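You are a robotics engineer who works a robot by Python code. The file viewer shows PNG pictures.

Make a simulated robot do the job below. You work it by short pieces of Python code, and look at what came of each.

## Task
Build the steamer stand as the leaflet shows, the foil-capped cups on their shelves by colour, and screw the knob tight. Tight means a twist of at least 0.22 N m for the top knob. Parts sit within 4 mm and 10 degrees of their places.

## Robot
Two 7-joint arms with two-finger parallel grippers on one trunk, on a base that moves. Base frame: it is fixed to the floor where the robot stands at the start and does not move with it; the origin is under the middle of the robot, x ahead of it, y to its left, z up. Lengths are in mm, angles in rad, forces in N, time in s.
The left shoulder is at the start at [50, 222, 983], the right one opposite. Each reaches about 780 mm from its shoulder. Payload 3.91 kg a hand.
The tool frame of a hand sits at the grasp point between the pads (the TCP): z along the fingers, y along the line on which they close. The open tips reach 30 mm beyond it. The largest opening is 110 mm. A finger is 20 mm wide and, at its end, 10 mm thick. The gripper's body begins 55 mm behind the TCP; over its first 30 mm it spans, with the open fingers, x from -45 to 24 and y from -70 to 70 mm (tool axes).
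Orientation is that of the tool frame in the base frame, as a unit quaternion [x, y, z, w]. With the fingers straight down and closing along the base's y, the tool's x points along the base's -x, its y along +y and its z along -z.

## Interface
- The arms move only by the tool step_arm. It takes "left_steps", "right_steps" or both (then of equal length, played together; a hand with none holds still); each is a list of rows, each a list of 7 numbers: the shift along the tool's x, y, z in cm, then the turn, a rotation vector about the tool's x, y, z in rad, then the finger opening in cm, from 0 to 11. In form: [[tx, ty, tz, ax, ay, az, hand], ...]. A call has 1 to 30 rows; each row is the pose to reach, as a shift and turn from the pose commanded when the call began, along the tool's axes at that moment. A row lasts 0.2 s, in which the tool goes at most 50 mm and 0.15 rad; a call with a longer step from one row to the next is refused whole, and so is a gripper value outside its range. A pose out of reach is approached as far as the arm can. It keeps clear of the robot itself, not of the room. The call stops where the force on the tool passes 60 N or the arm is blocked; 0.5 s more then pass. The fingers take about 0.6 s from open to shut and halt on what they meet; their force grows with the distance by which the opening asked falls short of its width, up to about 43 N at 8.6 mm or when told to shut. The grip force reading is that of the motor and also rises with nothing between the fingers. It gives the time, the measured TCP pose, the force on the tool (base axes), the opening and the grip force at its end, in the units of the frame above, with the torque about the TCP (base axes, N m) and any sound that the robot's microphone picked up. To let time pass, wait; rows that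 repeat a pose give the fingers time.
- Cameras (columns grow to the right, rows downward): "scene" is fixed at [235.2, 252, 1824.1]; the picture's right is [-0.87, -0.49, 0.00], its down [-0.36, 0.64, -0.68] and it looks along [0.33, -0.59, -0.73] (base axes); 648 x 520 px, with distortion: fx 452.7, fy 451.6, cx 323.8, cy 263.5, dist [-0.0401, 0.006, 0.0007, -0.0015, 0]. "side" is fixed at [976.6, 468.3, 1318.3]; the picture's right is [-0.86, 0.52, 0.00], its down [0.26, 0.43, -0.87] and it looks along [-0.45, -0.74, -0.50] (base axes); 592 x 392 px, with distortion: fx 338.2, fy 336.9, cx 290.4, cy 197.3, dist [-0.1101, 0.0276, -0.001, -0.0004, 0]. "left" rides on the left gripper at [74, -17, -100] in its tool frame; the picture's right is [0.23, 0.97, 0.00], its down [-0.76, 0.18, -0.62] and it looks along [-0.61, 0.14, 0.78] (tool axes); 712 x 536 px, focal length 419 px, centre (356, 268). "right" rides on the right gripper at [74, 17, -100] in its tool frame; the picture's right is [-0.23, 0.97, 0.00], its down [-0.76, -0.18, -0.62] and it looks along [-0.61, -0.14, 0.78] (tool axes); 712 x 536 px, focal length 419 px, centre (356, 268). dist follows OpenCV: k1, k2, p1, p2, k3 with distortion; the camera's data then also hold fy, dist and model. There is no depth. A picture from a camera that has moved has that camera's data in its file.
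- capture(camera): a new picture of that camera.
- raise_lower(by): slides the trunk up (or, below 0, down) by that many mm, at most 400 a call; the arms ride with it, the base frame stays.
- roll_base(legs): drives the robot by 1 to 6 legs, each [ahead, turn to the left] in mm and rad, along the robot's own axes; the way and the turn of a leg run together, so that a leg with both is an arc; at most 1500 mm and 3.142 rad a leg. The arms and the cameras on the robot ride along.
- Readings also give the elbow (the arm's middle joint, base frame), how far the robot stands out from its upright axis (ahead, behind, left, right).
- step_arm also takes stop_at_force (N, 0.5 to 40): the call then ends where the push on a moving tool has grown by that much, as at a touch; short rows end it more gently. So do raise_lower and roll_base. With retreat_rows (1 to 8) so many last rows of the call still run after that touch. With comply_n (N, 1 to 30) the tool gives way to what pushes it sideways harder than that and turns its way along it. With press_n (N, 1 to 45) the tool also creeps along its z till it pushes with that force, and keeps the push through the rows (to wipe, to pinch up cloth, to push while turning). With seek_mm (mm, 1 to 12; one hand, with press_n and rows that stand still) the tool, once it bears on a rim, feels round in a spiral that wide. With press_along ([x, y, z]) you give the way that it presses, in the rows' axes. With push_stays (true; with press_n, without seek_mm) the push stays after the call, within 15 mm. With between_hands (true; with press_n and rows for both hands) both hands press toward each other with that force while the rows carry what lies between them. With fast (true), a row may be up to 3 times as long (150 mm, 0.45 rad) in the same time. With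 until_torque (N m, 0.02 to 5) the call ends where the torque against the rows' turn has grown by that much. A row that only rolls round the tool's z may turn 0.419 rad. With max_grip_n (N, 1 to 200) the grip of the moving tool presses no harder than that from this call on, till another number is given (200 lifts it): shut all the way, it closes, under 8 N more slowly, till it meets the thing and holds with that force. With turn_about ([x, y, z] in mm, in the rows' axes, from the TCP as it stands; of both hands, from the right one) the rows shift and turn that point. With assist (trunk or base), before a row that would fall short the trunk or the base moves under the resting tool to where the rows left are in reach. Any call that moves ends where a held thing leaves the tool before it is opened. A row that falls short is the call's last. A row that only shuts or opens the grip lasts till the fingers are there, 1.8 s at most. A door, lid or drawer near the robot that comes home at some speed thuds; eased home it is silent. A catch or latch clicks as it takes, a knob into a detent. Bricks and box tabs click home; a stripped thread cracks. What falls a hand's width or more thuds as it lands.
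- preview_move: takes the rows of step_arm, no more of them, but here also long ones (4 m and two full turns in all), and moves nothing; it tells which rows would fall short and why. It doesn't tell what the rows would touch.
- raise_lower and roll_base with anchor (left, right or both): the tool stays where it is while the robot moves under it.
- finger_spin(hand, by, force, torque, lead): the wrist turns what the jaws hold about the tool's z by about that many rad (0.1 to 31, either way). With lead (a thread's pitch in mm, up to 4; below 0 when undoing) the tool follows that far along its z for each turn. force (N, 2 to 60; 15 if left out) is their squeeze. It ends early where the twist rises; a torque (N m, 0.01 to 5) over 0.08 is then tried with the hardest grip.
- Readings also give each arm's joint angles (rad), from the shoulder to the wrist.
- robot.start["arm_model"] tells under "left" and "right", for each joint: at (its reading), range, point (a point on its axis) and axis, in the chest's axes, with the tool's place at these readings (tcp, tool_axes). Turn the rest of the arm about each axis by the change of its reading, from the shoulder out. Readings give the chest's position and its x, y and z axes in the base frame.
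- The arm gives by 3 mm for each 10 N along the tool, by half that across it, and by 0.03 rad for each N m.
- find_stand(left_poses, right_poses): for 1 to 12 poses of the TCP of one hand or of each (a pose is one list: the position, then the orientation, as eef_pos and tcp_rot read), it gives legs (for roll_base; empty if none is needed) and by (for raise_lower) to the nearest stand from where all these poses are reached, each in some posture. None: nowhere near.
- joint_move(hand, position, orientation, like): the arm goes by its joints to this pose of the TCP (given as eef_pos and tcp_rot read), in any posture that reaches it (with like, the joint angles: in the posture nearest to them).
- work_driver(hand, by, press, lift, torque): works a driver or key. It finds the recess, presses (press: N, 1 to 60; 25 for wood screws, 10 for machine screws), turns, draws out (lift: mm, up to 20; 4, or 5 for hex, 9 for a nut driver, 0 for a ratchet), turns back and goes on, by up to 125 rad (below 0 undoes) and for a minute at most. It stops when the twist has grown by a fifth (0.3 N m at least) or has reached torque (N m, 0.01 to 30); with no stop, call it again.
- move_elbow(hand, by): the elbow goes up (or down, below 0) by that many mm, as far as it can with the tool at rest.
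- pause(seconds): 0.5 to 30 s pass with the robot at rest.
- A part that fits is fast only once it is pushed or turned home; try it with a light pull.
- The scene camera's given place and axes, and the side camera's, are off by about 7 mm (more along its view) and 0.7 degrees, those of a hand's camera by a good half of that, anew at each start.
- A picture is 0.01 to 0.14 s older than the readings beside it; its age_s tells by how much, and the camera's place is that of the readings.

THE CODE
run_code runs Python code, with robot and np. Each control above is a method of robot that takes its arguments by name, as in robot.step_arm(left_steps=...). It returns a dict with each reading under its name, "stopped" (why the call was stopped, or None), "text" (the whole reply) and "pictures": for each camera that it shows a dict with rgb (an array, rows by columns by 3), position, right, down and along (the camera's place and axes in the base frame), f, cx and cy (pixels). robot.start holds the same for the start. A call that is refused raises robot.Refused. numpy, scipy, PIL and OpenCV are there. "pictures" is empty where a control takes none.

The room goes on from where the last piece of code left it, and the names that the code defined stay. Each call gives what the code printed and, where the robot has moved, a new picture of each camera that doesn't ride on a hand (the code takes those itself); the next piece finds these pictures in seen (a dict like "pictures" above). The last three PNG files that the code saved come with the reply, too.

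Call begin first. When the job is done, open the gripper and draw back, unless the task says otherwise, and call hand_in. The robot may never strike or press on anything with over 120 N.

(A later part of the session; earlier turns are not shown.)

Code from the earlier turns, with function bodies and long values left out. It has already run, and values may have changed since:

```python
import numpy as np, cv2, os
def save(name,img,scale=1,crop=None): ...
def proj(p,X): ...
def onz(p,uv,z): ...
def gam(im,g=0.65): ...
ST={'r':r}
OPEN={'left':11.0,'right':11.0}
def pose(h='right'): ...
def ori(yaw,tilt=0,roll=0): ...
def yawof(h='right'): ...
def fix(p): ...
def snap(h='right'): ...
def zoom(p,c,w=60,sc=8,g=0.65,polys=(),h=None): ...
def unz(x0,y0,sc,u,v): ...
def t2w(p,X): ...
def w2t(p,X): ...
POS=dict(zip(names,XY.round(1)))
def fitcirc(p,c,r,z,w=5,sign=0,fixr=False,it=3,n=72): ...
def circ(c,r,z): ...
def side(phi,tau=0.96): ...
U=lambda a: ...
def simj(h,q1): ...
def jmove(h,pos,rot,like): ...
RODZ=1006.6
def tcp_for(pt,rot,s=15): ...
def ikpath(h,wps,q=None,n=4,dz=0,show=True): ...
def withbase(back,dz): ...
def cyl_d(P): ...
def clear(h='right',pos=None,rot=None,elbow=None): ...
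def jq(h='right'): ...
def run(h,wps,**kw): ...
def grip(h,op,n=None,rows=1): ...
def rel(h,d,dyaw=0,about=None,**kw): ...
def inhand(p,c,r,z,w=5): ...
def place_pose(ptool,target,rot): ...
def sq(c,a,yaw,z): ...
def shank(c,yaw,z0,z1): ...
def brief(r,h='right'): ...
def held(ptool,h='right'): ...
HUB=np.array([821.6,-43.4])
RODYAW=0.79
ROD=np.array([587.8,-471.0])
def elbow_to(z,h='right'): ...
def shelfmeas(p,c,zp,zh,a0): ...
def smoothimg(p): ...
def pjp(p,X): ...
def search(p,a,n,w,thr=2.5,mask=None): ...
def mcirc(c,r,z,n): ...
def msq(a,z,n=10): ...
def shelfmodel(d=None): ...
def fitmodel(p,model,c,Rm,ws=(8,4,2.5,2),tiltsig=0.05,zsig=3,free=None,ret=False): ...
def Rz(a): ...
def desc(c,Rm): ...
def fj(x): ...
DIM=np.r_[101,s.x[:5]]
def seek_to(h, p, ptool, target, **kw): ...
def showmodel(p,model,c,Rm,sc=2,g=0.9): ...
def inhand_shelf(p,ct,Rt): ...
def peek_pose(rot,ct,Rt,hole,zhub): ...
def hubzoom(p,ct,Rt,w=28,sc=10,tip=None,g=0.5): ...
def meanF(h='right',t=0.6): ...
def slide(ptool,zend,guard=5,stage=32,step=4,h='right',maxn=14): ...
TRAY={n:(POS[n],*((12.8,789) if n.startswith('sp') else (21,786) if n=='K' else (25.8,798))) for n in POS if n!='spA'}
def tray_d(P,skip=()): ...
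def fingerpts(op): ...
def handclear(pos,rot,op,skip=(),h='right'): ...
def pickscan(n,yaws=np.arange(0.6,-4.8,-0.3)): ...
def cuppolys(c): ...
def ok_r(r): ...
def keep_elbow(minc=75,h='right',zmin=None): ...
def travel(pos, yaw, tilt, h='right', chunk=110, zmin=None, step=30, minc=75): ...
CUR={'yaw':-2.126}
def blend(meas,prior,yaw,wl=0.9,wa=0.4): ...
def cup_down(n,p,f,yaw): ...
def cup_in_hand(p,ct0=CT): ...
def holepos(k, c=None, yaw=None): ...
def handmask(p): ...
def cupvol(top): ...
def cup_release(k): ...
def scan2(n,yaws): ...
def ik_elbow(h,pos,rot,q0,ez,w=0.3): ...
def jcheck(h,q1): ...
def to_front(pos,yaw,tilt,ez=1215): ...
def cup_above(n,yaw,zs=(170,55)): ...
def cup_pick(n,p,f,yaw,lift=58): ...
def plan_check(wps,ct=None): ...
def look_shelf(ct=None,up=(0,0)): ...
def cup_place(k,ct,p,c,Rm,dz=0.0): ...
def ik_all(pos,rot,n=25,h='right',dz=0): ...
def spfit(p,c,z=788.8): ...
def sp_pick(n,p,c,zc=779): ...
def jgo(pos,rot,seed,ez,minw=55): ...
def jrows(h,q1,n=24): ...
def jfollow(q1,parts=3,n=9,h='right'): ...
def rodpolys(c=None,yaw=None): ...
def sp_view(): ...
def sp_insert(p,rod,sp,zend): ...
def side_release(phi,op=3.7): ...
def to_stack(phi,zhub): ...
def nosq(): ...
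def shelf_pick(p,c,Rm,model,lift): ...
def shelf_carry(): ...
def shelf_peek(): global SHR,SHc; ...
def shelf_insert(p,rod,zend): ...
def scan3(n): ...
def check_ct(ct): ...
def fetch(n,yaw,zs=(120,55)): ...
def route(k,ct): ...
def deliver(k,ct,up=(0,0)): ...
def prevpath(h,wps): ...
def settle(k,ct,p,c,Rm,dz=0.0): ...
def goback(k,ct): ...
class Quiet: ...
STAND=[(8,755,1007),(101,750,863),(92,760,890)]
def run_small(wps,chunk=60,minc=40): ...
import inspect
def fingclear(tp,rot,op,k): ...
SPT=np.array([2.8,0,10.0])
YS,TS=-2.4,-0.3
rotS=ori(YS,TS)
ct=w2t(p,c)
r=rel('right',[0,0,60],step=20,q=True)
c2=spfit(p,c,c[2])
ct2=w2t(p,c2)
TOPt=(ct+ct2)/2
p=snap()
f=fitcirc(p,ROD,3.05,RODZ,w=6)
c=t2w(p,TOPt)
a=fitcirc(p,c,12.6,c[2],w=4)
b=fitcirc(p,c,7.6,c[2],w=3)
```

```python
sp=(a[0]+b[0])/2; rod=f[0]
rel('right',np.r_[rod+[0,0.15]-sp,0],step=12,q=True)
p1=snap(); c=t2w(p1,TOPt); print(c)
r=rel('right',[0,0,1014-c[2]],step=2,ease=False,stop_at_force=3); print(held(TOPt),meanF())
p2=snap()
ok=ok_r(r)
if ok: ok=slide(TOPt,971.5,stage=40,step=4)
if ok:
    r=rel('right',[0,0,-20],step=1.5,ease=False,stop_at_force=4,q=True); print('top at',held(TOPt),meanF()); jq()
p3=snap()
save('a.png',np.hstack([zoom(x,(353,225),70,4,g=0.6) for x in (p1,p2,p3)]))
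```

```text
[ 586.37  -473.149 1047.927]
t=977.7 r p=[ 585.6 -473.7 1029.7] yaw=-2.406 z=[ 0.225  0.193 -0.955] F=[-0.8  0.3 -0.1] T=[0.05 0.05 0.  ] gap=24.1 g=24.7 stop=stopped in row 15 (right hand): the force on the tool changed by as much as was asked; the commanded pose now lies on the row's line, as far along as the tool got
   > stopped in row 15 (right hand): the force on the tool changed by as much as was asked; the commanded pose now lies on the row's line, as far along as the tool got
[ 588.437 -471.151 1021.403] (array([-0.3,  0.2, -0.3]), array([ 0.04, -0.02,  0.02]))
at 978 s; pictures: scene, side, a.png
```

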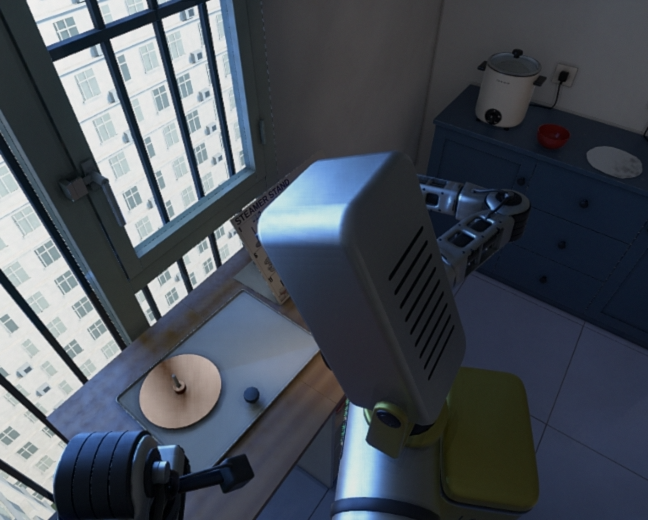

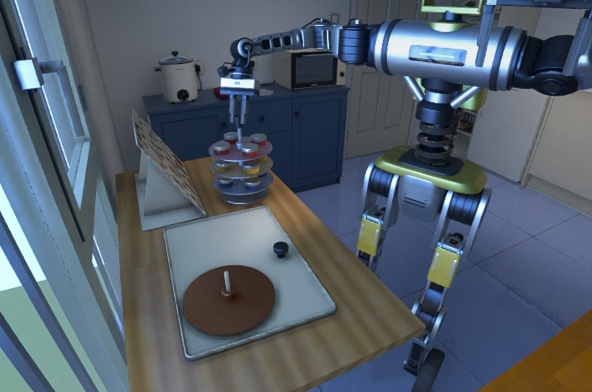

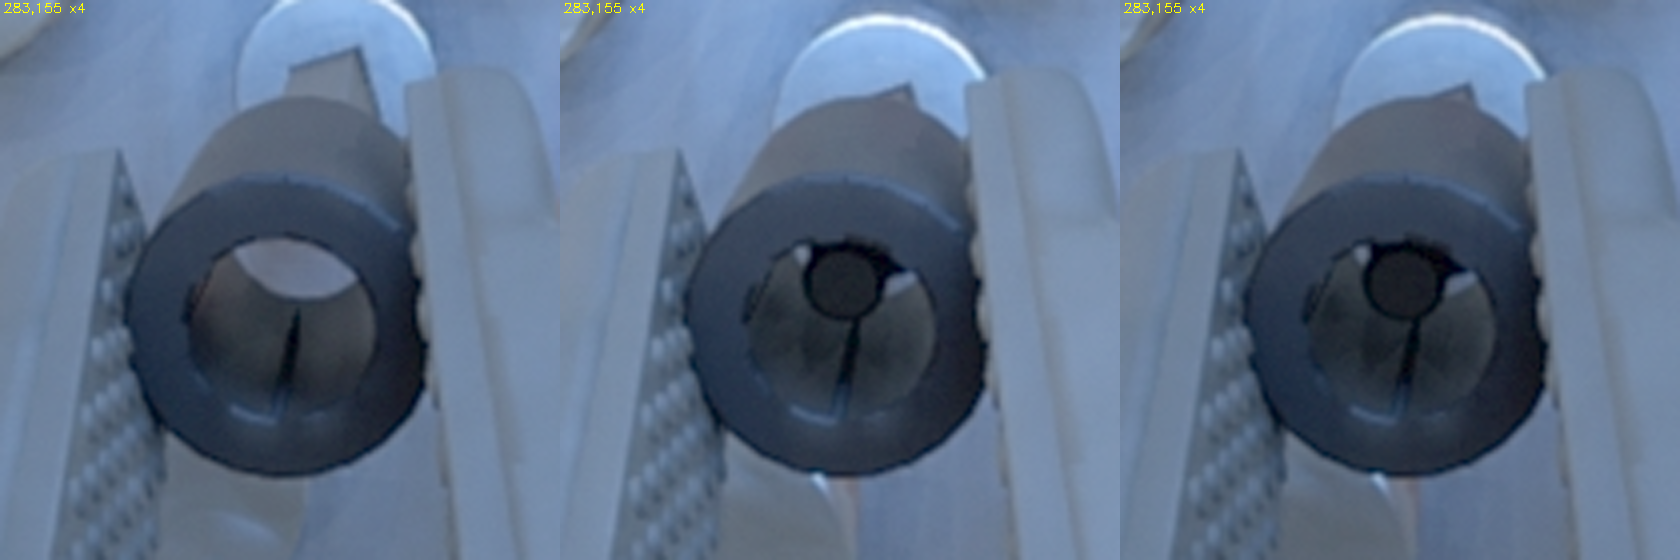

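```python
c=t2w(p3,TOPt); f=fitcirc(p3,ROD,3.05,RODZ,w=4); a=fitcirc(p3,c,12.6,c[2],w=4); b=fitcirc(p3,c,7.6,c[2],w=3); print(c,f,a,b)
r=rel('right',[0,0,-8],step=1,ease=False,stop_at_force=3.5,q=True); print(held(TOPt),meanF())
p4=snap(); c=t2w(p4,TOPt); f=fitcirc(p4,ROD,3.05,RODZ,w=4); a=fitcirc(p4,c,12.6,c[2],w=4); print(c,f,a)
save('a.png',np.hstack([zoom(x,(353,225),70,5,g=0.5,polys=[(circ(ROD,3.05,RODZ),(255,0,0))]) for x in (p3,p4)]))
```

```text
[ 588.22  -472.999 1022.427] (array([ 587.697, -472.568]), np.float64(3.8658393064120222), 61) (array([ 587.792, -472.968]), np.float64(12.471793482113396), 57) (array([ 588.207, -473.039]), np.float64(7.49627073172412), 39)
[ 586.037 -471.151 1014.203] (array([-0.3, -0.4,  0.5]), array([-0.02,  0.  ,  0.02]))
[ 586.72  -472.399 1014.977] (array([ 588.328, -471.664]), np.float64(3.710464187867229), 35) (array([ 586.276, -472.351]), np.float64(12.489887875423253), 60)
at 981 s; pictures: scene, side, a.png
```

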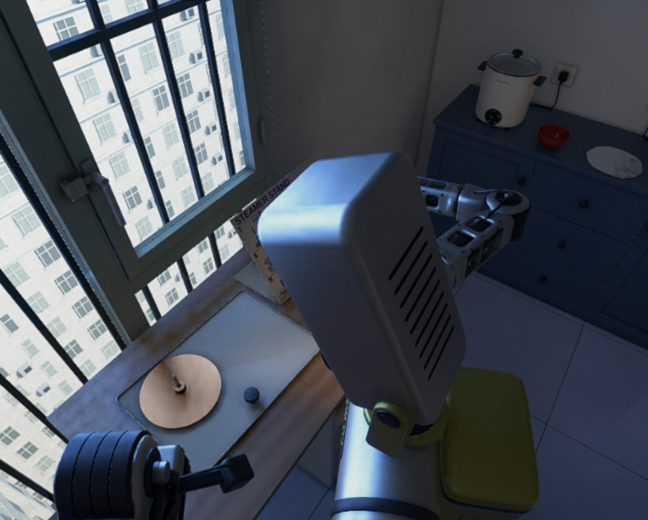

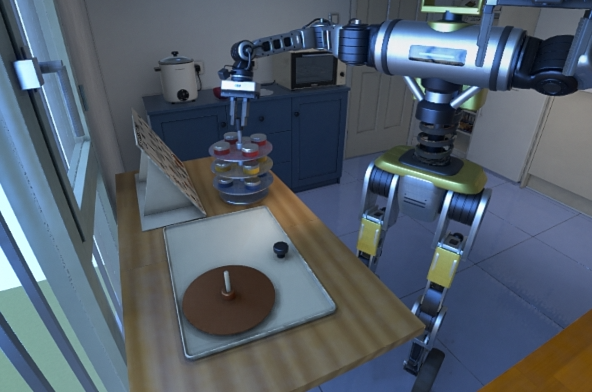

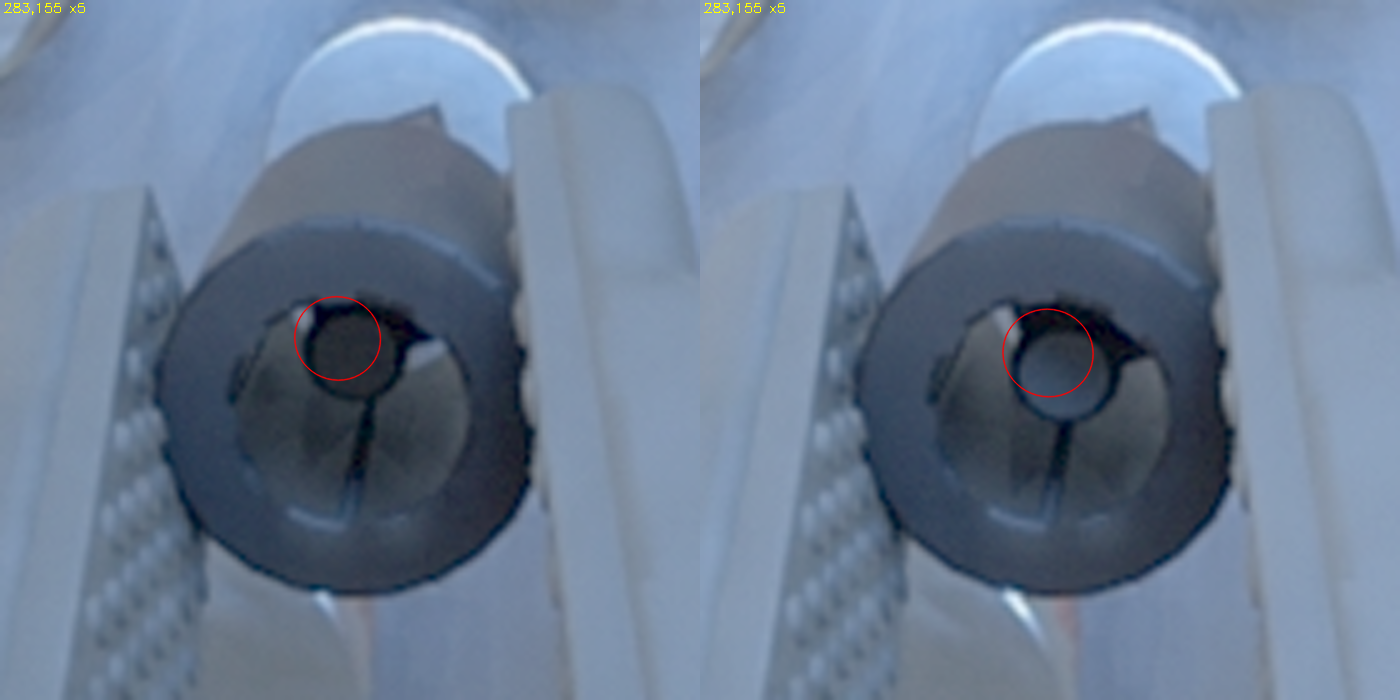

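```python
ok=slide(TOPt,971.5,stage=20,step=3)
if ok:
    r=rel('right',[0,0,-20],step=1.2,ease=False,stop_at_force=4,q=True); print('top at',held(TOPt),meanF()); jq()
p3=snap(); save('a.png',zoom(p3,(356,200),200,2,g=0.7))
```

```text
at [ 587.6 -471.3  993.7] F [-0.3  0.2 -0.7] T [-0.03 -0.01  0.01] elb [257.5, -501.9, 1239.0] 
  at [ 587.  -471.6  979.6] F [-0.8  0.1 -0.3] T [0.   0.02 0.01] elb [261.1, -500.7, 1237.2] 
t=988.3 r p=[ 586.  -472.9  978.7] yaw=-2.406 z=[ 0.225  0.193 -0.955] F=[0.3 0.  0.6] T=[ 0.02 -0.03  0.  ] gap=24.1 g=25.0 stop=stopped in row 12 (right hand): the force on the tool changed by as much as was asked; the commanded pose now lies on the row's line, as far along as the tool got
   > stopped in row 12 (right hand): the force on the tool changed by as much as was asked; the commanded pose now lies on the row's line, as far along as the tool got
top at [ 588.837 -470.351  970.403] (array([-0.3, -0.2,  0. ]), array([-0.01,  0.01, -0.04]))
  q [1.56, 2.309, -1.829, 1.99, -1.464, 1.094, -0.768] elbow [261.7, -502.6, 1232.6] cz 1235.6 {'body': 26, 'cam': 71, 'wrist': 39, 'fore': 113, 'upper': 295}
at 989 s; pictures: scene, side, a.png
```

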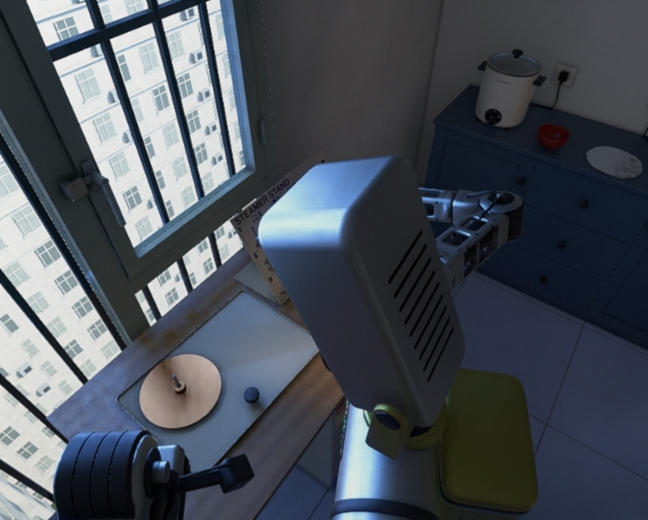

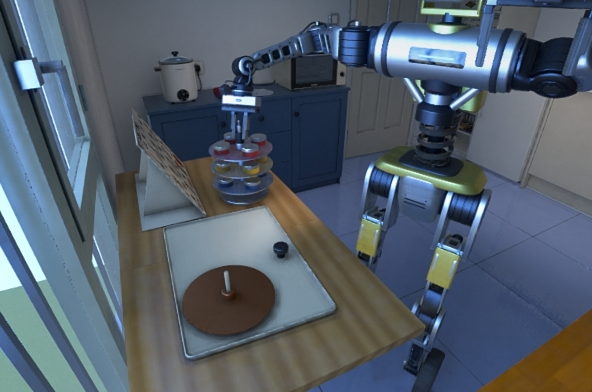

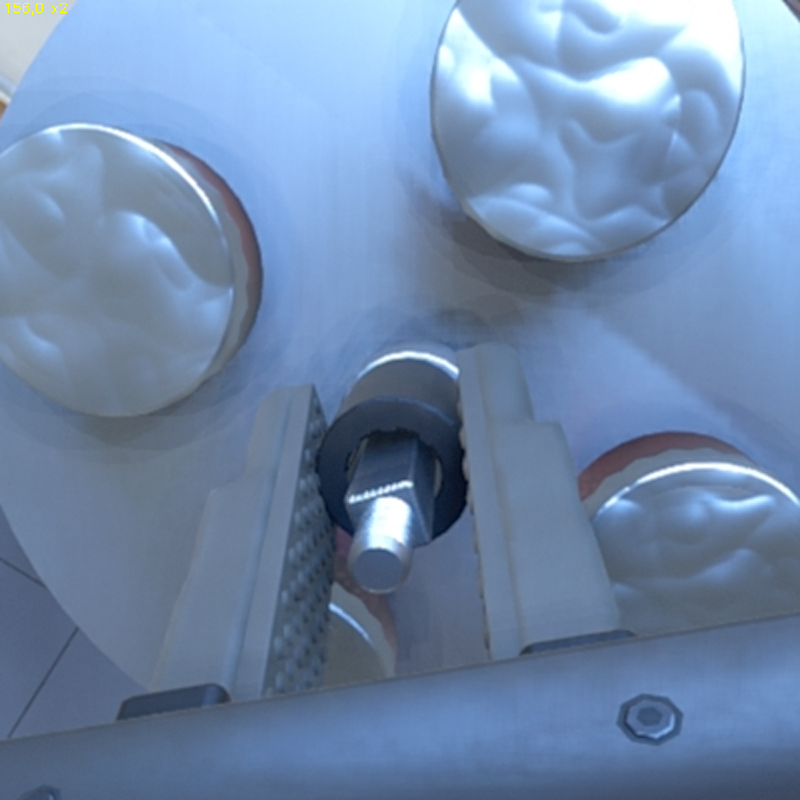

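```python
grip('right',3.7)
r=rel('right',[0,0,30],step=5,ease=False,stop_at_force=4,q=True); assert ok_r(r)
RV=[]
def rodfit(p):
    P1,T1=mcirc((0,0),12.6,971.3-RODZ,48)
    f=fitcirc(p,ROD,3.05,RODZ,w=6); return f
for d in ([0,0,20],[0,0,25]):
    r=rel('right',d,step=12,q=True,op=5.0); assert ok_r(r)
    RV.append(snap())
STAND.append((13,760,972))
for p in RV: print(rodfit(p), fitcirc(p,ROD,12.6,971.3,w=6))
save('a.png',np.hstack([zoom(x,proj(x,np.r_[ROD,995])[0],55,6,g=0.8,polys=rodpolys(rodfit(x)[0])) for x in RV]))
```

```text
t=989.8 r p=[ 584.6 -472.3  979.4] yaw=-2.406 z=[ 0.225  0.193 -0.955] F=[ 0.1  0.3 -0.5] T=[-0.02  0.02 -0.01] gap=37.4 g=0.1 stop=None
(array([ 586.427, -472.311]), np.float64(3.1191659223222077), 49) (array([ 587.392, -472.111]), np.float64(12.762497360205616), 59)
(array([ 587.842, -472.434]), np.float64(3.91072718528539), 55) (array([ 587.852, -472.055]), np.float64(12.699252823118407), 63)
at 994 s; pictures: scene, side, a.png
```

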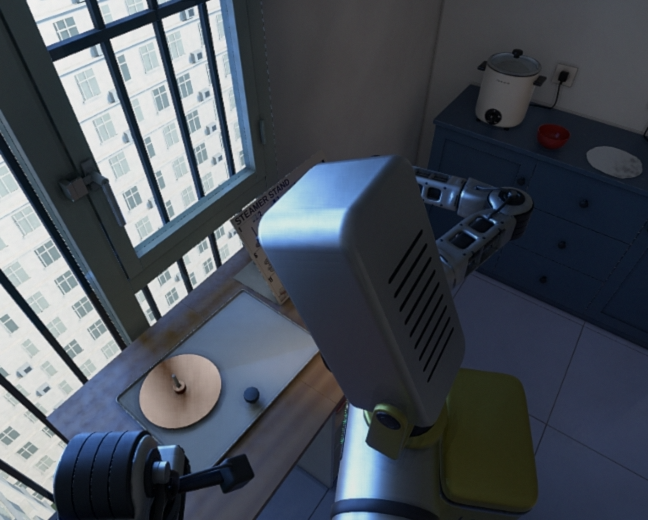

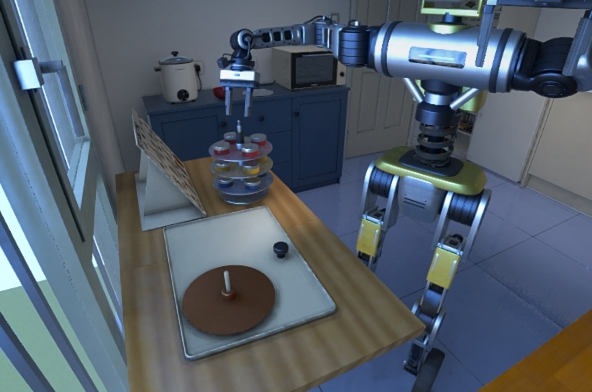

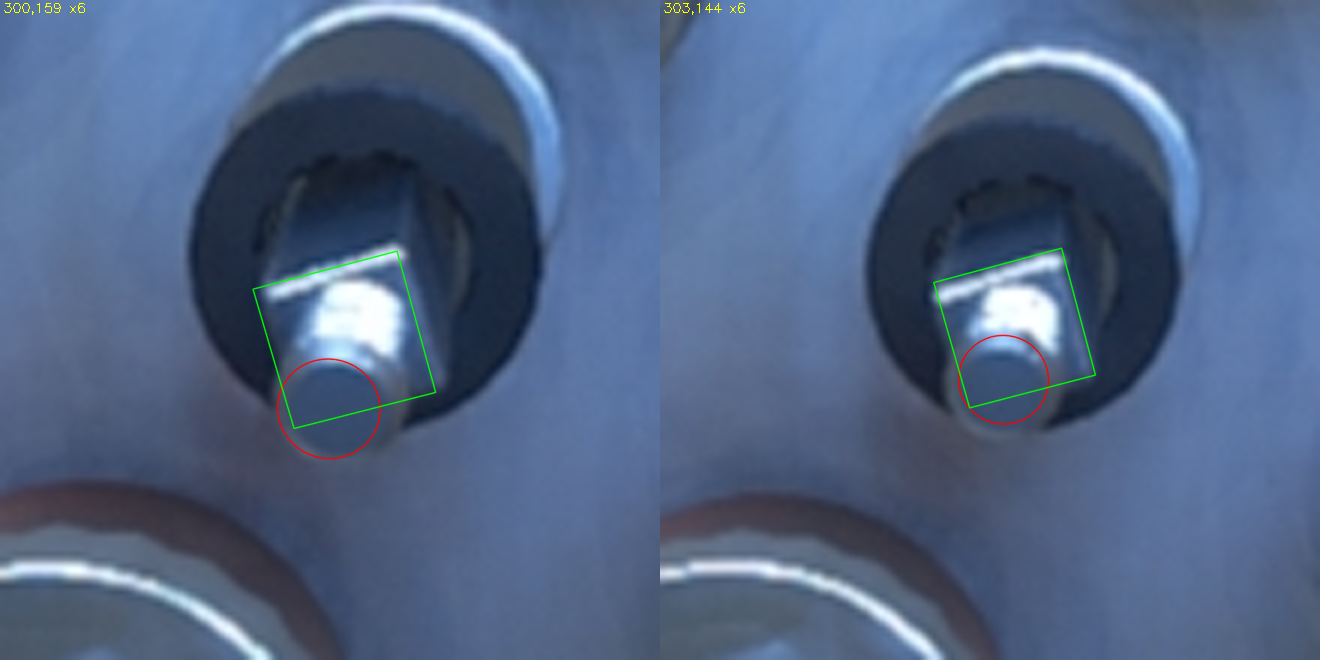

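```python
YL,TL=-2.0,-0.56; rotL=ori(YL,TL); LT0=np.array([0,0,19.0])
with Quiet():
    travel([600,-450,1095],YS,TS,step=20)
    travel([700,-280,1070],-2.2,-0.45)
    travel([790,-110,990],YL,TL)
    tp=place_pose(LT0,np.r_[HUB,781.5],rotL)
    travel(np.r_[tp[:2],905],YL,TL)
jq()
L1=snap(); save('a.png',gam(L1['rgb'],0.8))
save('b.png',zoom(L1,proj(L1,np.r_[HUB,795])[0],60,8,g=0.6,polys=[(circ(HUB,14.35,781.5),(255,0,0))]))
```

```text
min clearance 132
t=1003.1 r p=[815.7 -55.2 905.9] yaw=-1.995 z=[ 0.215  0.486 -0.847] F=[-0.3  0.9  1.1] T=[0.   0.01 0.  ] gap=50.0 g=0.1 stop=None
  q [1.239, 0.902, -1.635, 1.501, -1.625, 0.688, -0.237] elbow [609.9, -360.2, 1166.6] cz 1231.9 {'body': 277, 'cam': 316, 'wrist': 254, 'fore': 143, 'upper': 133}
  q [1.239, 0.902, -1.635, 1.501, -1.625, 0.688, -0.237] elbow [609.9, -360.2, 1166.6] cz 1231.9 {'body': 277, 'cam': 316, 'wrist': 254, 'fore': 143, 'upper': 133}
at 1003 s; pictures: scene, side, a.png, b.png
```

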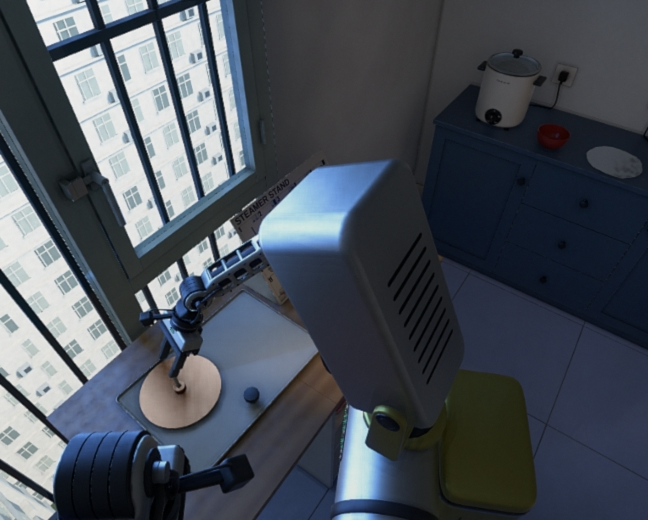

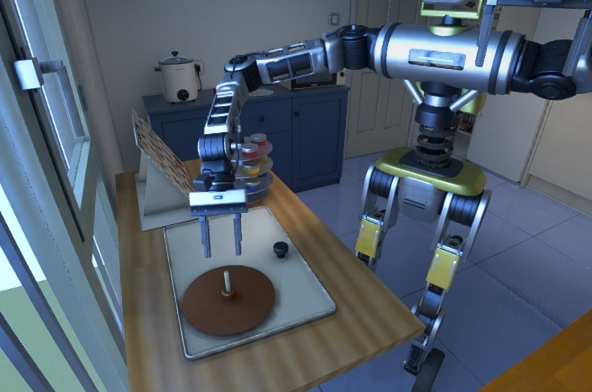

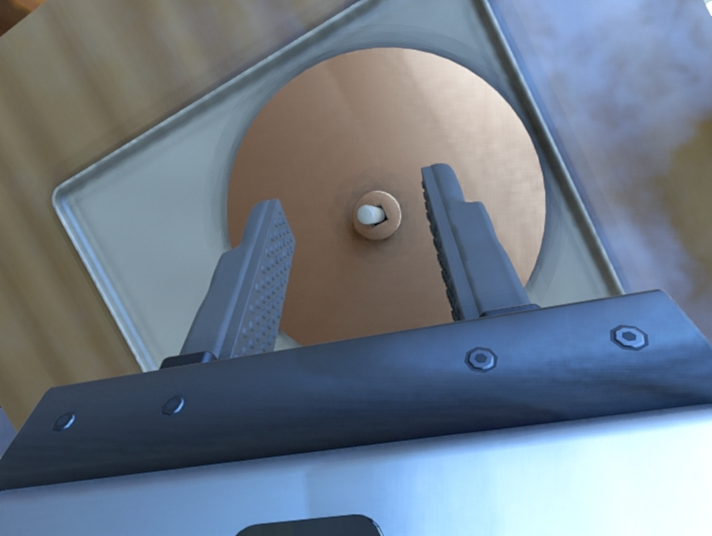

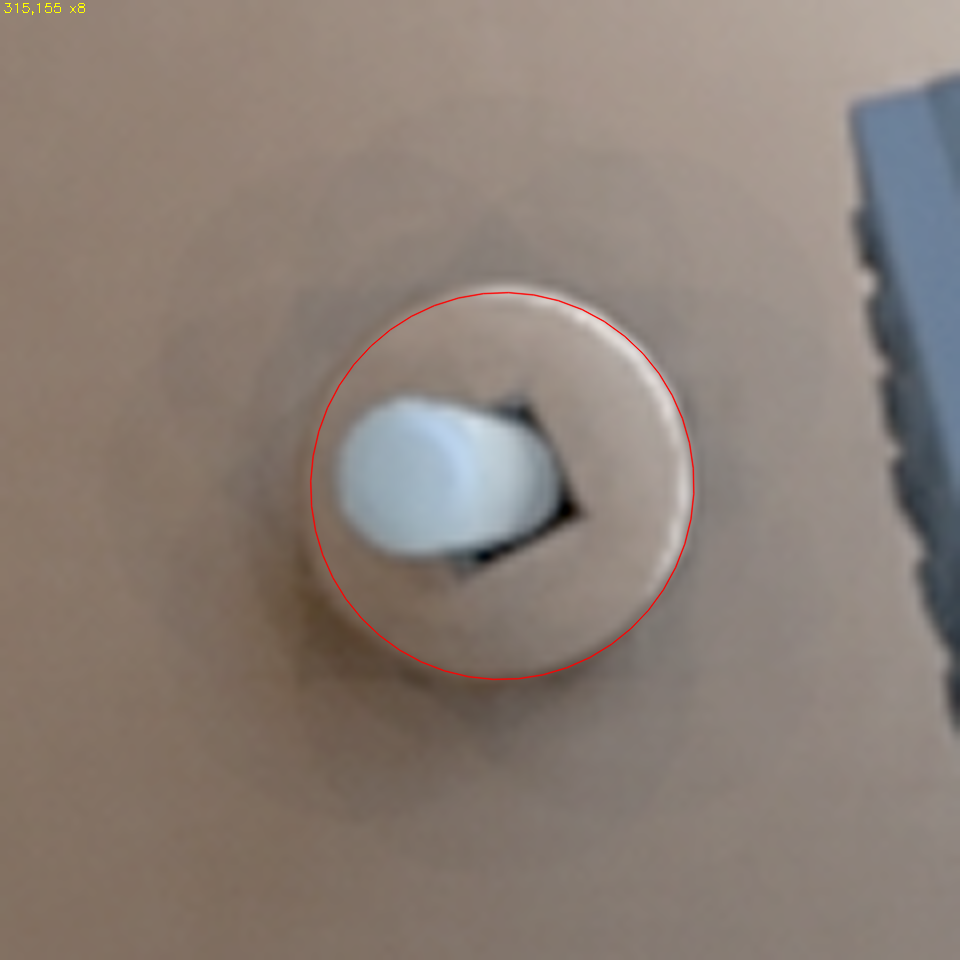

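```python
C=[onz(L1,unz(315,155,8,*uv),781.5) for uv in ((523,397),(582,513),(462,577))]
print(C, np.linalg.norm(C[0]-C[1]),np.linalg.norm(C[2]-C[1]))
y1=np.arctan2(*(C[0]-C[1])[1::-1]); y2=np.arctan2(*(C[2]-C[1])[1::-1]); print(y1,y2,y1%(np.pi/2),y2%(np.pi/2), (C[0]+C[2])/2)
print(fitcirc(L1,HUB,14.35,781.5,w=5))
for z in (760,763.8): print(z,fitcirc(L1,HUB,101,z,w=10))
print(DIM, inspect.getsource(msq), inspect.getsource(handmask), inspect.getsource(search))
q0=np.array([1.532, 2.416, -1.552, 1.99, -1.328, 1.342, -0.84])
for yw in (-1.4,-1.6,-1.8,-2.0,-2.2,-2.4):
    rot=ori(yw,TL)
    for z in (1040,993):
        q,e,m=ik_elbow('right',place_pose(LT0,np.r_[ROD,z],rot),rot,q0,1235); print(yw,z,q.round(2),round(e,1),round(m,2))
```

```text
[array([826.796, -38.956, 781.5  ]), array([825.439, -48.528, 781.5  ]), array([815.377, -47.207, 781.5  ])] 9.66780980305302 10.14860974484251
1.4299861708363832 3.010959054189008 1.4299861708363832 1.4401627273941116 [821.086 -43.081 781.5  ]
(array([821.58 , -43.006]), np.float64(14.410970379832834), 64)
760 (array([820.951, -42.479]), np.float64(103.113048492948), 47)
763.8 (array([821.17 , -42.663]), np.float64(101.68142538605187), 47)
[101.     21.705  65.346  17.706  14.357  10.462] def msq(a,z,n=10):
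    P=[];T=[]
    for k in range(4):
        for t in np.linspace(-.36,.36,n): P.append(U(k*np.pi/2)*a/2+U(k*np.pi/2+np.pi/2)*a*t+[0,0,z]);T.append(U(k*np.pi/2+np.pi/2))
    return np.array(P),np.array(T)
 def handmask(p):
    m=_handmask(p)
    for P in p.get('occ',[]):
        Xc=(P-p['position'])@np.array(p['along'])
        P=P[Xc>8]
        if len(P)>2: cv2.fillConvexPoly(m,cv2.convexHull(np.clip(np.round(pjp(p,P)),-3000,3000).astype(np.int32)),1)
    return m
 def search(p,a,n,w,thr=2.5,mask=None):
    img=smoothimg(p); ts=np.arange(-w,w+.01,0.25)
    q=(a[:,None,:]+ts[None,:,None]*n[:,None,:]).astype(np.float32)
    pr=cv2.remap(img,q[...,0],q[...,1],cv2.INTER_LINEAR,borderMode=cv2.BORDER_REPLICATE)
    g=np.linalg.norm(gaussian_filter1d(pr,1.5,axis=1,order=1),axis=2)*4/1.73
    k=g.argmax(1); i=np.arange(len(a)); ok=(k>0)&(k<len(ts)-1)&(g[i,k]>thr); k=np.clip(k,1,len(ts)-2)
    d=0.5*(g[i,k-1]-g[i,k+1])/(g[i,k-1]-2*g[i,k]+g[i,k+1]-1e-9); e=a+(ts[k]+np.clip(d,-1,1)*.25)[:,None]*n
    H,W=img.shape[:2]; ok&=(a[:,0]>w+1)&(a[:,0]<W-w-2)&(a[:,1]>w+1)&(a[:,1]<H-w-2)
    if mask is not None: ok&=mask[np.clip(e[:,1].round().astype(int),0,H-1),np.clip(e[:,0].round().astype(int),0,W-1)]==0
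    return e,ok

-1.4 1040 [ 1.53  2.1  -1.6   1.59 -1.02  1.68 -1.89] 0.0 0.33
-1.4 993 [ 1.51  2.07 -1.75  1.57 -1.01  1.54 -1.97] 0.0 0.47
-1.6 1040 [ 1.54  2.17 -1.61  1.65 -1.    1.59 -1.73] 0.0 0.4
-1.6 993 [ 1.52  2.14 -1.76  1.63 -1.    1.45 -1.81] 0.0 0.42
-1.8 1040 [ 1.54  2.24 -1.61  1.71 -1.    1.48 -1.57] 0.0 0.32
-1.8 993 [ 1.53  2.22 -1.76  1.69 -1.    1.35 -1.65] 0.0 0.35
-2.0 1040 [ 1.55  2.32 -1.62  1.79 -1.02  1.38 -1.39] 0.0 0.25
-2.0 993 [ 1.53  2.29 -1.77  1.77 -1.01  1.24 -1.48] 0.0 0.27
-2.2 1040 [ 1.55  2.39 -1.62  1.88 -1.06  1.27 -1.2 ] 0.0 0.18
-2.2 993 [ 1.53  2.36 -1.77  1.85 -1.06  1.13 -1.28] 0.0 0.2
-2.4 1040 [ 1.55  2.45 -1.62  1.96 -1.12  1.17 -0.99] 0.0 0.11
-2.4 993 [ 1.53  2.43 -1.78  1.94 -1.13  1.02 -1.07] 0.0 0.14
at 1003 s; pictures: none, as the robot has not moved
```

```python
def lidmodel(square=True):
    L=[mcirc((0,0),DIM[0],-DIM[3],120),mcirc((0,0),DIM[4],0,48)]+([msq(DIM[5],0,14)] if square else [])
    return np.vstack([l[0] for l in L]),np.vstack([l[1] for l in L])
YL=-1.45; rotL=ori(YL,TL); c=np.r_[821.4,-43.0,781.5]; Rm=Rz(1.43)
tp=place_pose(LT0,c,rotL)
with Quiet():
    travel(np.r_[tp[:2],895],YL,TL)
p=snap(); c,Rm,n,m=fitmodel(p,lidmodel(False),c,Rm,zsig=0.5,tiltsig=0.01); print(desc(c,Rm),n,round(m,2)); Rm=Rz(1.43)
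r=seek_to('right',p,LT0,c+[0,0,22],op=4.2,step=7,ease=False,stop_at_force=4,q=True); assert ok_r(r)
p=snap(); c,Rm,n,m=fitmodel(p,lidmodel(False),c,Rm,zsig=0.7,tiltsig=0.01); print(desc(c,Rm),n,round(m,2),w2t(p,c)); Rm=Rz(1.43); jq()
save('a.png',showmodel(p,lidmodel(),c,Rm))
```

```text
min clearance 140
t=1004.8 r p=[822.5 -51.6 896.1] yaw=-1.449 z=[-0.063  0.524 -0.85 ] F=[ 0.  -0.9 -0.2] T=[ 0.02  0.   -0.04] gap=50.0 g=0.0 stop=None
  q [1.171, 0.759, -1.485, 1.15, -1.23, 0.993, -1.166] elbow [623.4, -324.6, 1144.8] cz 1231.9 {'body': 261, 'cam': 340, 'wrist': 279, 'fore': 150, 'upper': 140}
c=[822.21 -42.67 782.5 ] yaw=1.4302 up=[ 0.007 -0.002] 104 0.12
c=[822.51 -43.52 782.25] yaw=1.4360 up=[ 0.005 -0.005] 94 0.13 [-10.858   0.389  37.664]
  q [1.03, 0.634, -1.456, 0.911, -1.192, 0.927, -1.36] elbow [614.2, -295.1, 1105.8] cz 1231.9 {'body': 253, 'cam': 322, 'wrist': 254, 'fore': 131, 'upper': 122}
at 1008 s; pictures: scene, side, a.png
```

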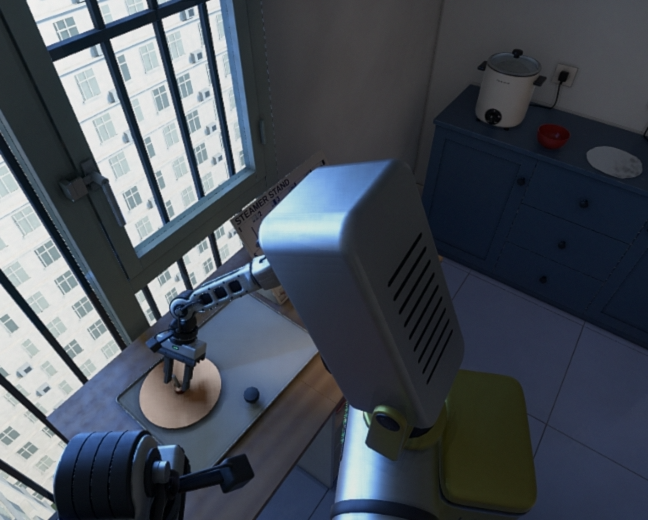

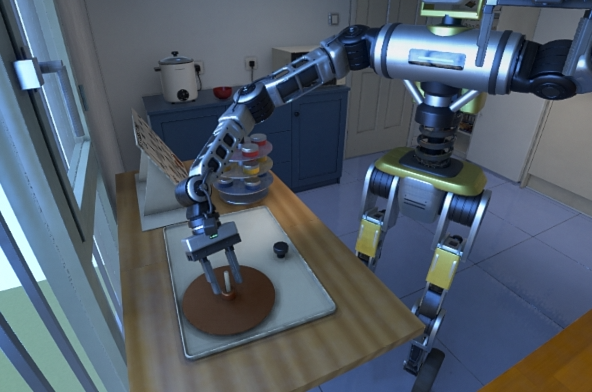

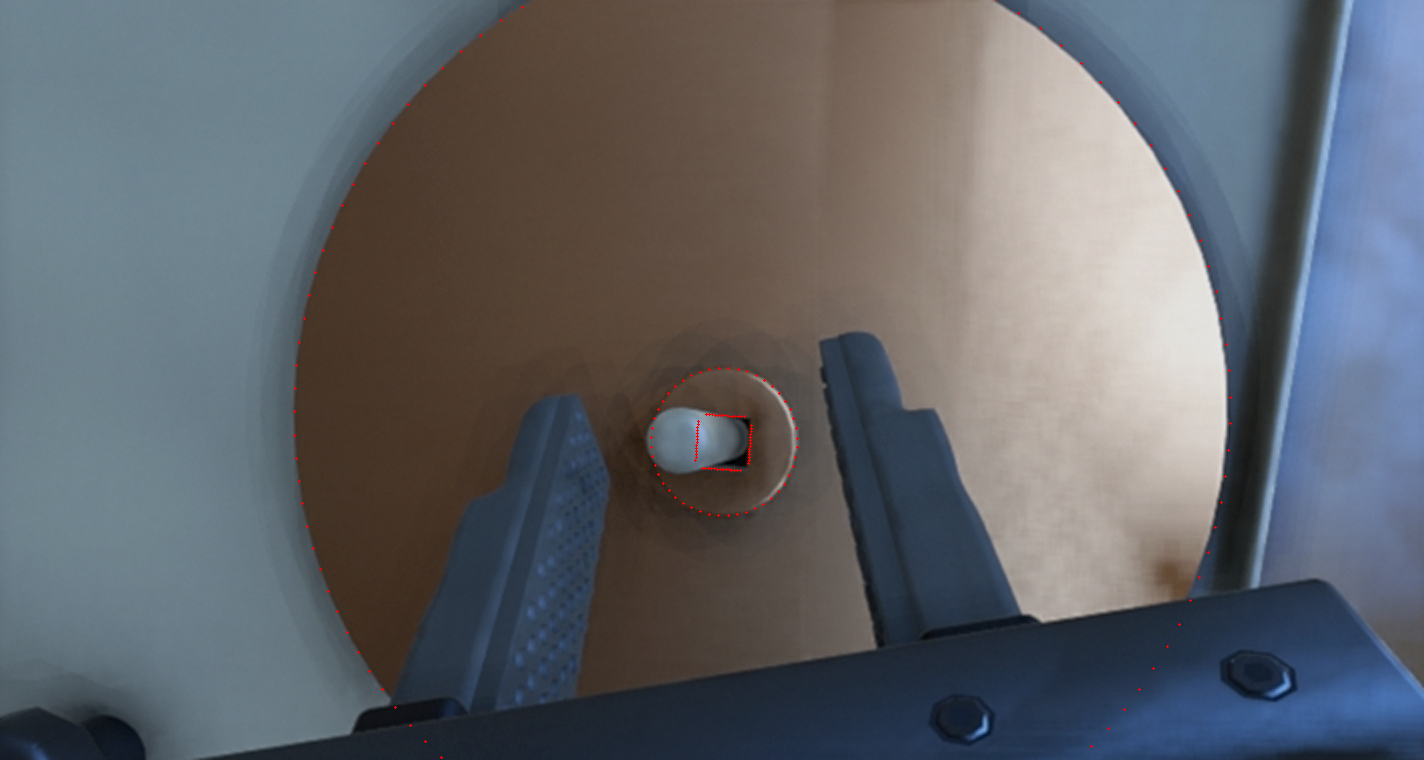

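```python
LT0=np.array([2.5,0,19.3])
r=seek_to('right',p,LT0,c,step=2.5,ease=False,stop_at_force=3); jq(); assert ok_r(r)
p=snap(); c,Rm,n,m=fitmodel(p,lidmodel(False),c,Rm,zsig=0.7,tiltsig=0.01); ct=w2t(p,c); print(desc(c,Rm),n,round(m,2),ct)
if abs(ct[1])>0.3: rel('right',pose()[1].apply([0,ct[1],0]),q=True)
r=grip('right',0,n=40,rows=2); assert 27<r['right_finger_gap']<31
def lift_guard(left):
    for i in range(10):
        if left<=0: break
        z0=pose()[0][2]; r=rel('right',[0,0,min(left,25)],step=3,ease=False,stop_at_force=8,q=True)
        left-=min(left,25) if not r['stopped'] else pose()[0][2]-z0
        F,T=meanF(); print('  lift F',F,T,pose()[0])
        assert 'out of reach' not in r['text']
        if np.hypot(*F[:2])>1.0: rel('right',np.r_[np.clip(F[:2]*0.2,-0.7,0.7),0],q=True)
    assert left<=0
lift_guard(95)
q=snap(); c2,Rm2,n,m=fitmodel(q,lidmodel(),t2w(q,[ct[0],0,ct[2]]),Rz(1.43)); print('held',desc(c2,Rm2),n,round(m,2),w2t(q,c2))
LDc,LDR=w2t(q,c2),q['rot'].inv()*Rm2
save('a.png',showmodel(q,lidmodel(),c2,Rm2)); save('b.png',hubzoom(q,LDc,LDR))
```

```text
t=1010.9 r p=[823.5 -53.6 795.6] yaw=-1.447 z=[-0.06   0.527 -0.848] F=[-0.1  0.4 -1. ] T=[-0.05  0.03  0.04] gap=42.2 g=0.1 stop=None
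  q [0.99, 0.565, -1.45, 0.78, -1.15, 0.918, -1.459] elbow [613.4, -276.5, 1098.4] cz 1235.7 {'body': 254, 'cam': 321, 'wrist': 251, 'fore': 134, 'upper': 125}
c=[822.41 -43.03 782.18] yaw=1.4209 up=[ 0.002 -0.007] 80 0.1 [ 1.949  0.127 18.04 ]
t=1011.6 r p=[823.4 -53.5 795.6] yaw=-1.448 z=[-0.061  0.526 -0.848] F=[-0.2  0.4 -0.5] T=[-0.01 -0.03 -0.01] gap=29.4 g=42.9 stop=None
  lift F [-0.4  0.4 -2.8] [-0.03  0.03  0.04] [824.3 -54.2 820.1]
  lift F [-0.3 -1.3 -2.5] [-0.04  0.04  0.  ] [825.3 -54.6 845.9]
  lift F [-0.7 -0.3 -3. ] [-0.09  0.01 -0.03] [823.3 -55.5 871.9]
  lift F [ 0.2  0.4 -3.4] [-0.05 -0.02 -0.03] [823.4 -53.7 891.5]
held c=[822.5  -43.46 876.51] yaw=1.4468 up=[ 0.004 -0.001] 92 0.25 [ 1.86   0.076 18.921]
at 1023 s; pictures: scene, side, a.png, b.png
```

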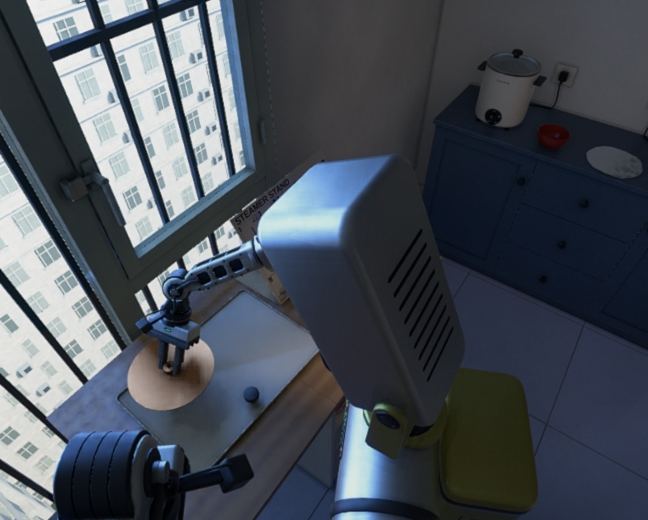

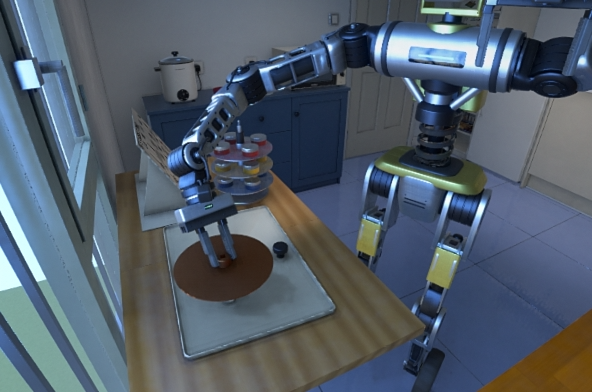

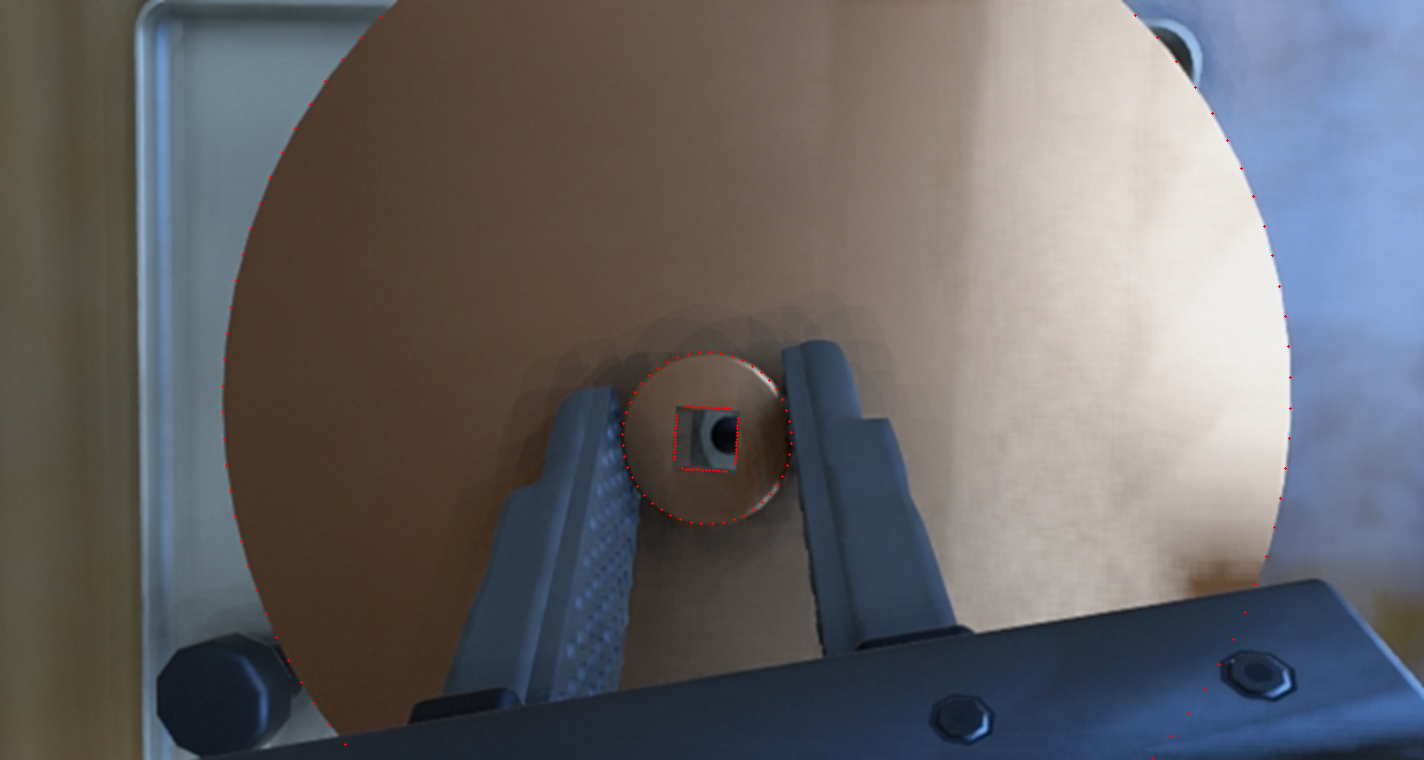

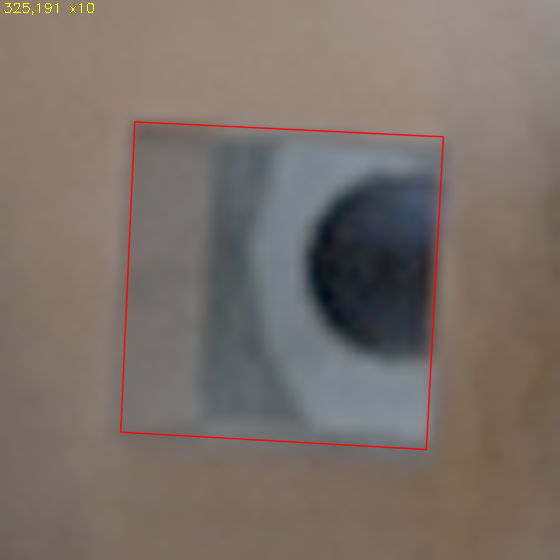

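```python
rotP=Rz(RODYAW+0.005)*LDR.inv(); zz=rotP.as_matrix()[:,2]; print(zz, np.arctan2(-zz[1],-zz[0]))
RODL=np.array([587.7,-471.6])
with Quiet():
    rel('right',[0,0,55],step=18,q=True); keep_elbow(100)
    travel([810,-80,1015],-1.5,TL,step=22,minc=100)
    travel([770,-160,1095],-1.7,TL,step=22,minc=100)
    travel([680,-340,1105],-1.95,TL,step=22,minc=100)
    tp=place_pose(LDc,np.r_[RODL,1042],rotP)
    assert run('right',[(np.r_[tp[:2],1095],rotP)],step=20)
    assert run('right',[(tp,rotP)],step=12)
CUR['yaw']=yawof('right'); jq()
G1=snap(); c2,Rm2,n,m=fitmodel(G1,lidmodel(),t2w(G1,LDc),G1['rot']*LDR); print('held',desc(c2,Rm2),n,round(m,2),w2t(G1,c2))
save('a.png',gam(G1['rgb'],0.8)); save('b.png',hubzoom(G1,LDc,LDR))
```

```text
[ 0.271  0.455 -0.848] -2.1089019063430836

min clearance 99
t=1035.9 r p=[ 580.7 -481.  1056.8] yaw=-2.098 z=[ 0.271  0.454 -0.849] F=[-0.7 -0.4 -2.4] T=[-0.03  0.06  0.  ] gap=29.4 g=43.2 stop=None
  q [1.478, 2.358, -1.578, 1.833, -0.986, 1.309, -1.318] elbow [252.4, -498.3, 1242.0] cz 1224.9 {'body': 99, 'cam': 150, 'wrist': 114, 'fore': 187, 'upper': 298}
  q [1.478, 2.358, -1.578, 1.833, -0.986, 1.309, -1.318] elbow [252.4, -498.3, 1242.0] cz 1224.9 {'body': 99, 'cam': 150, 'wrist': 114, 'fore': 187, 'upper': 298}
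held c=[ 586.38 -471.41 1042.66] yaw=0.7612 up=[-0.002 -0.002] 78 0.46 [ 1.751  0.052 18.674]
at 1036 s; pictures: scene, side, a.png, b.png
```

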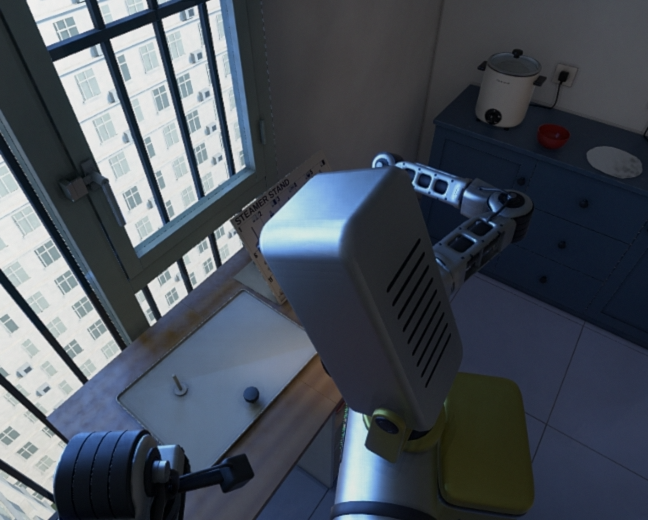

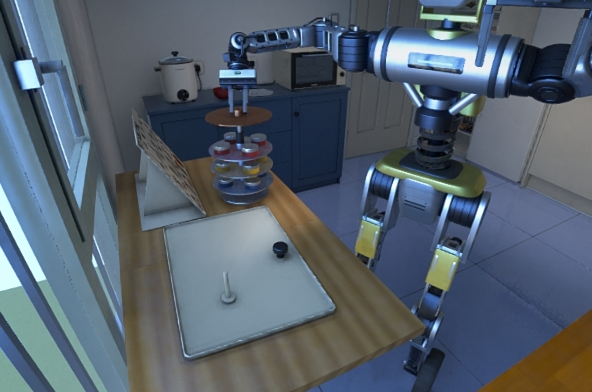

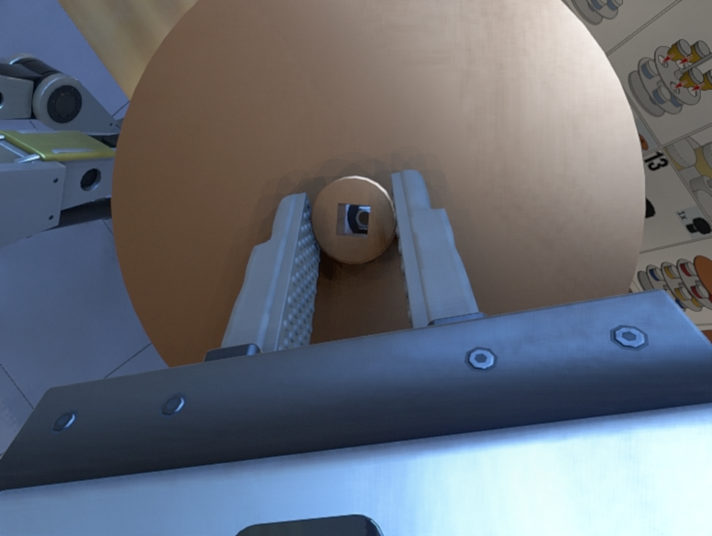

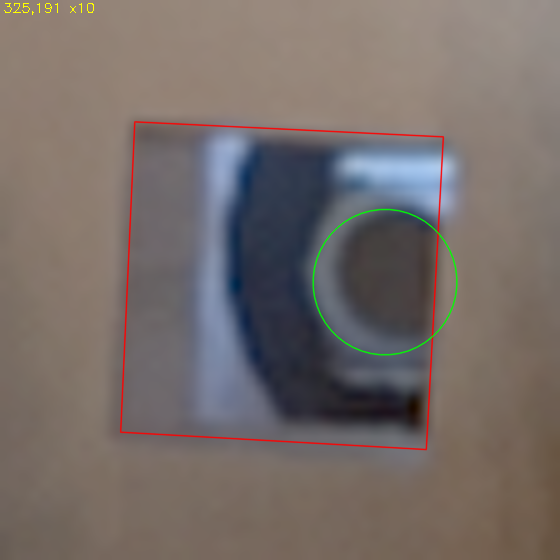

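```python
tip=onz(G1,unz(325,191,10,402,270),RODZ); c=t2w(G1,LDc); print(tip,c)
r=rel('right',np.r_[tip[:2]-c[:2],0],q=True)
r=rel('right',[0,0,1032-c[2]],step=2,ease=False,stop_at_force=3,q=True); assert ok_r(r)
G2=snap(); c=t2w(G2,LDc); print(c)
def hz2(p,w=22,sc=16,g=0.55,tip=None):
    c=t2w(p,LDc); Rm=p['rot']*LDR
    pol=[(c+Rm.apply(sq([0,0],10.46,0,0)),(255,0,0)),(c+Rm.apply(sq([0,0],10.46,0,-22)),(255,128,0)),(circ(c,3.05,RODZ),(0,255,0)),(circ(c,4.0,RODZ-1),(0,255,0))]
    return zoom(p,pjp(p,c)[0],w,sc,g=g,polys=pol)
save('b.png',np.hstack([hz2(G2),zoom(G2,pjp(G2,c)[0],22,16,g=0.55)]))
```

```text
[ 587.403 -471.359 1006.6  ] [ 586.518 -471.235 1042.512]
[ 588.918 -472.185 1032.012]
at 1038 s; pictures: scene, side, b.png
```

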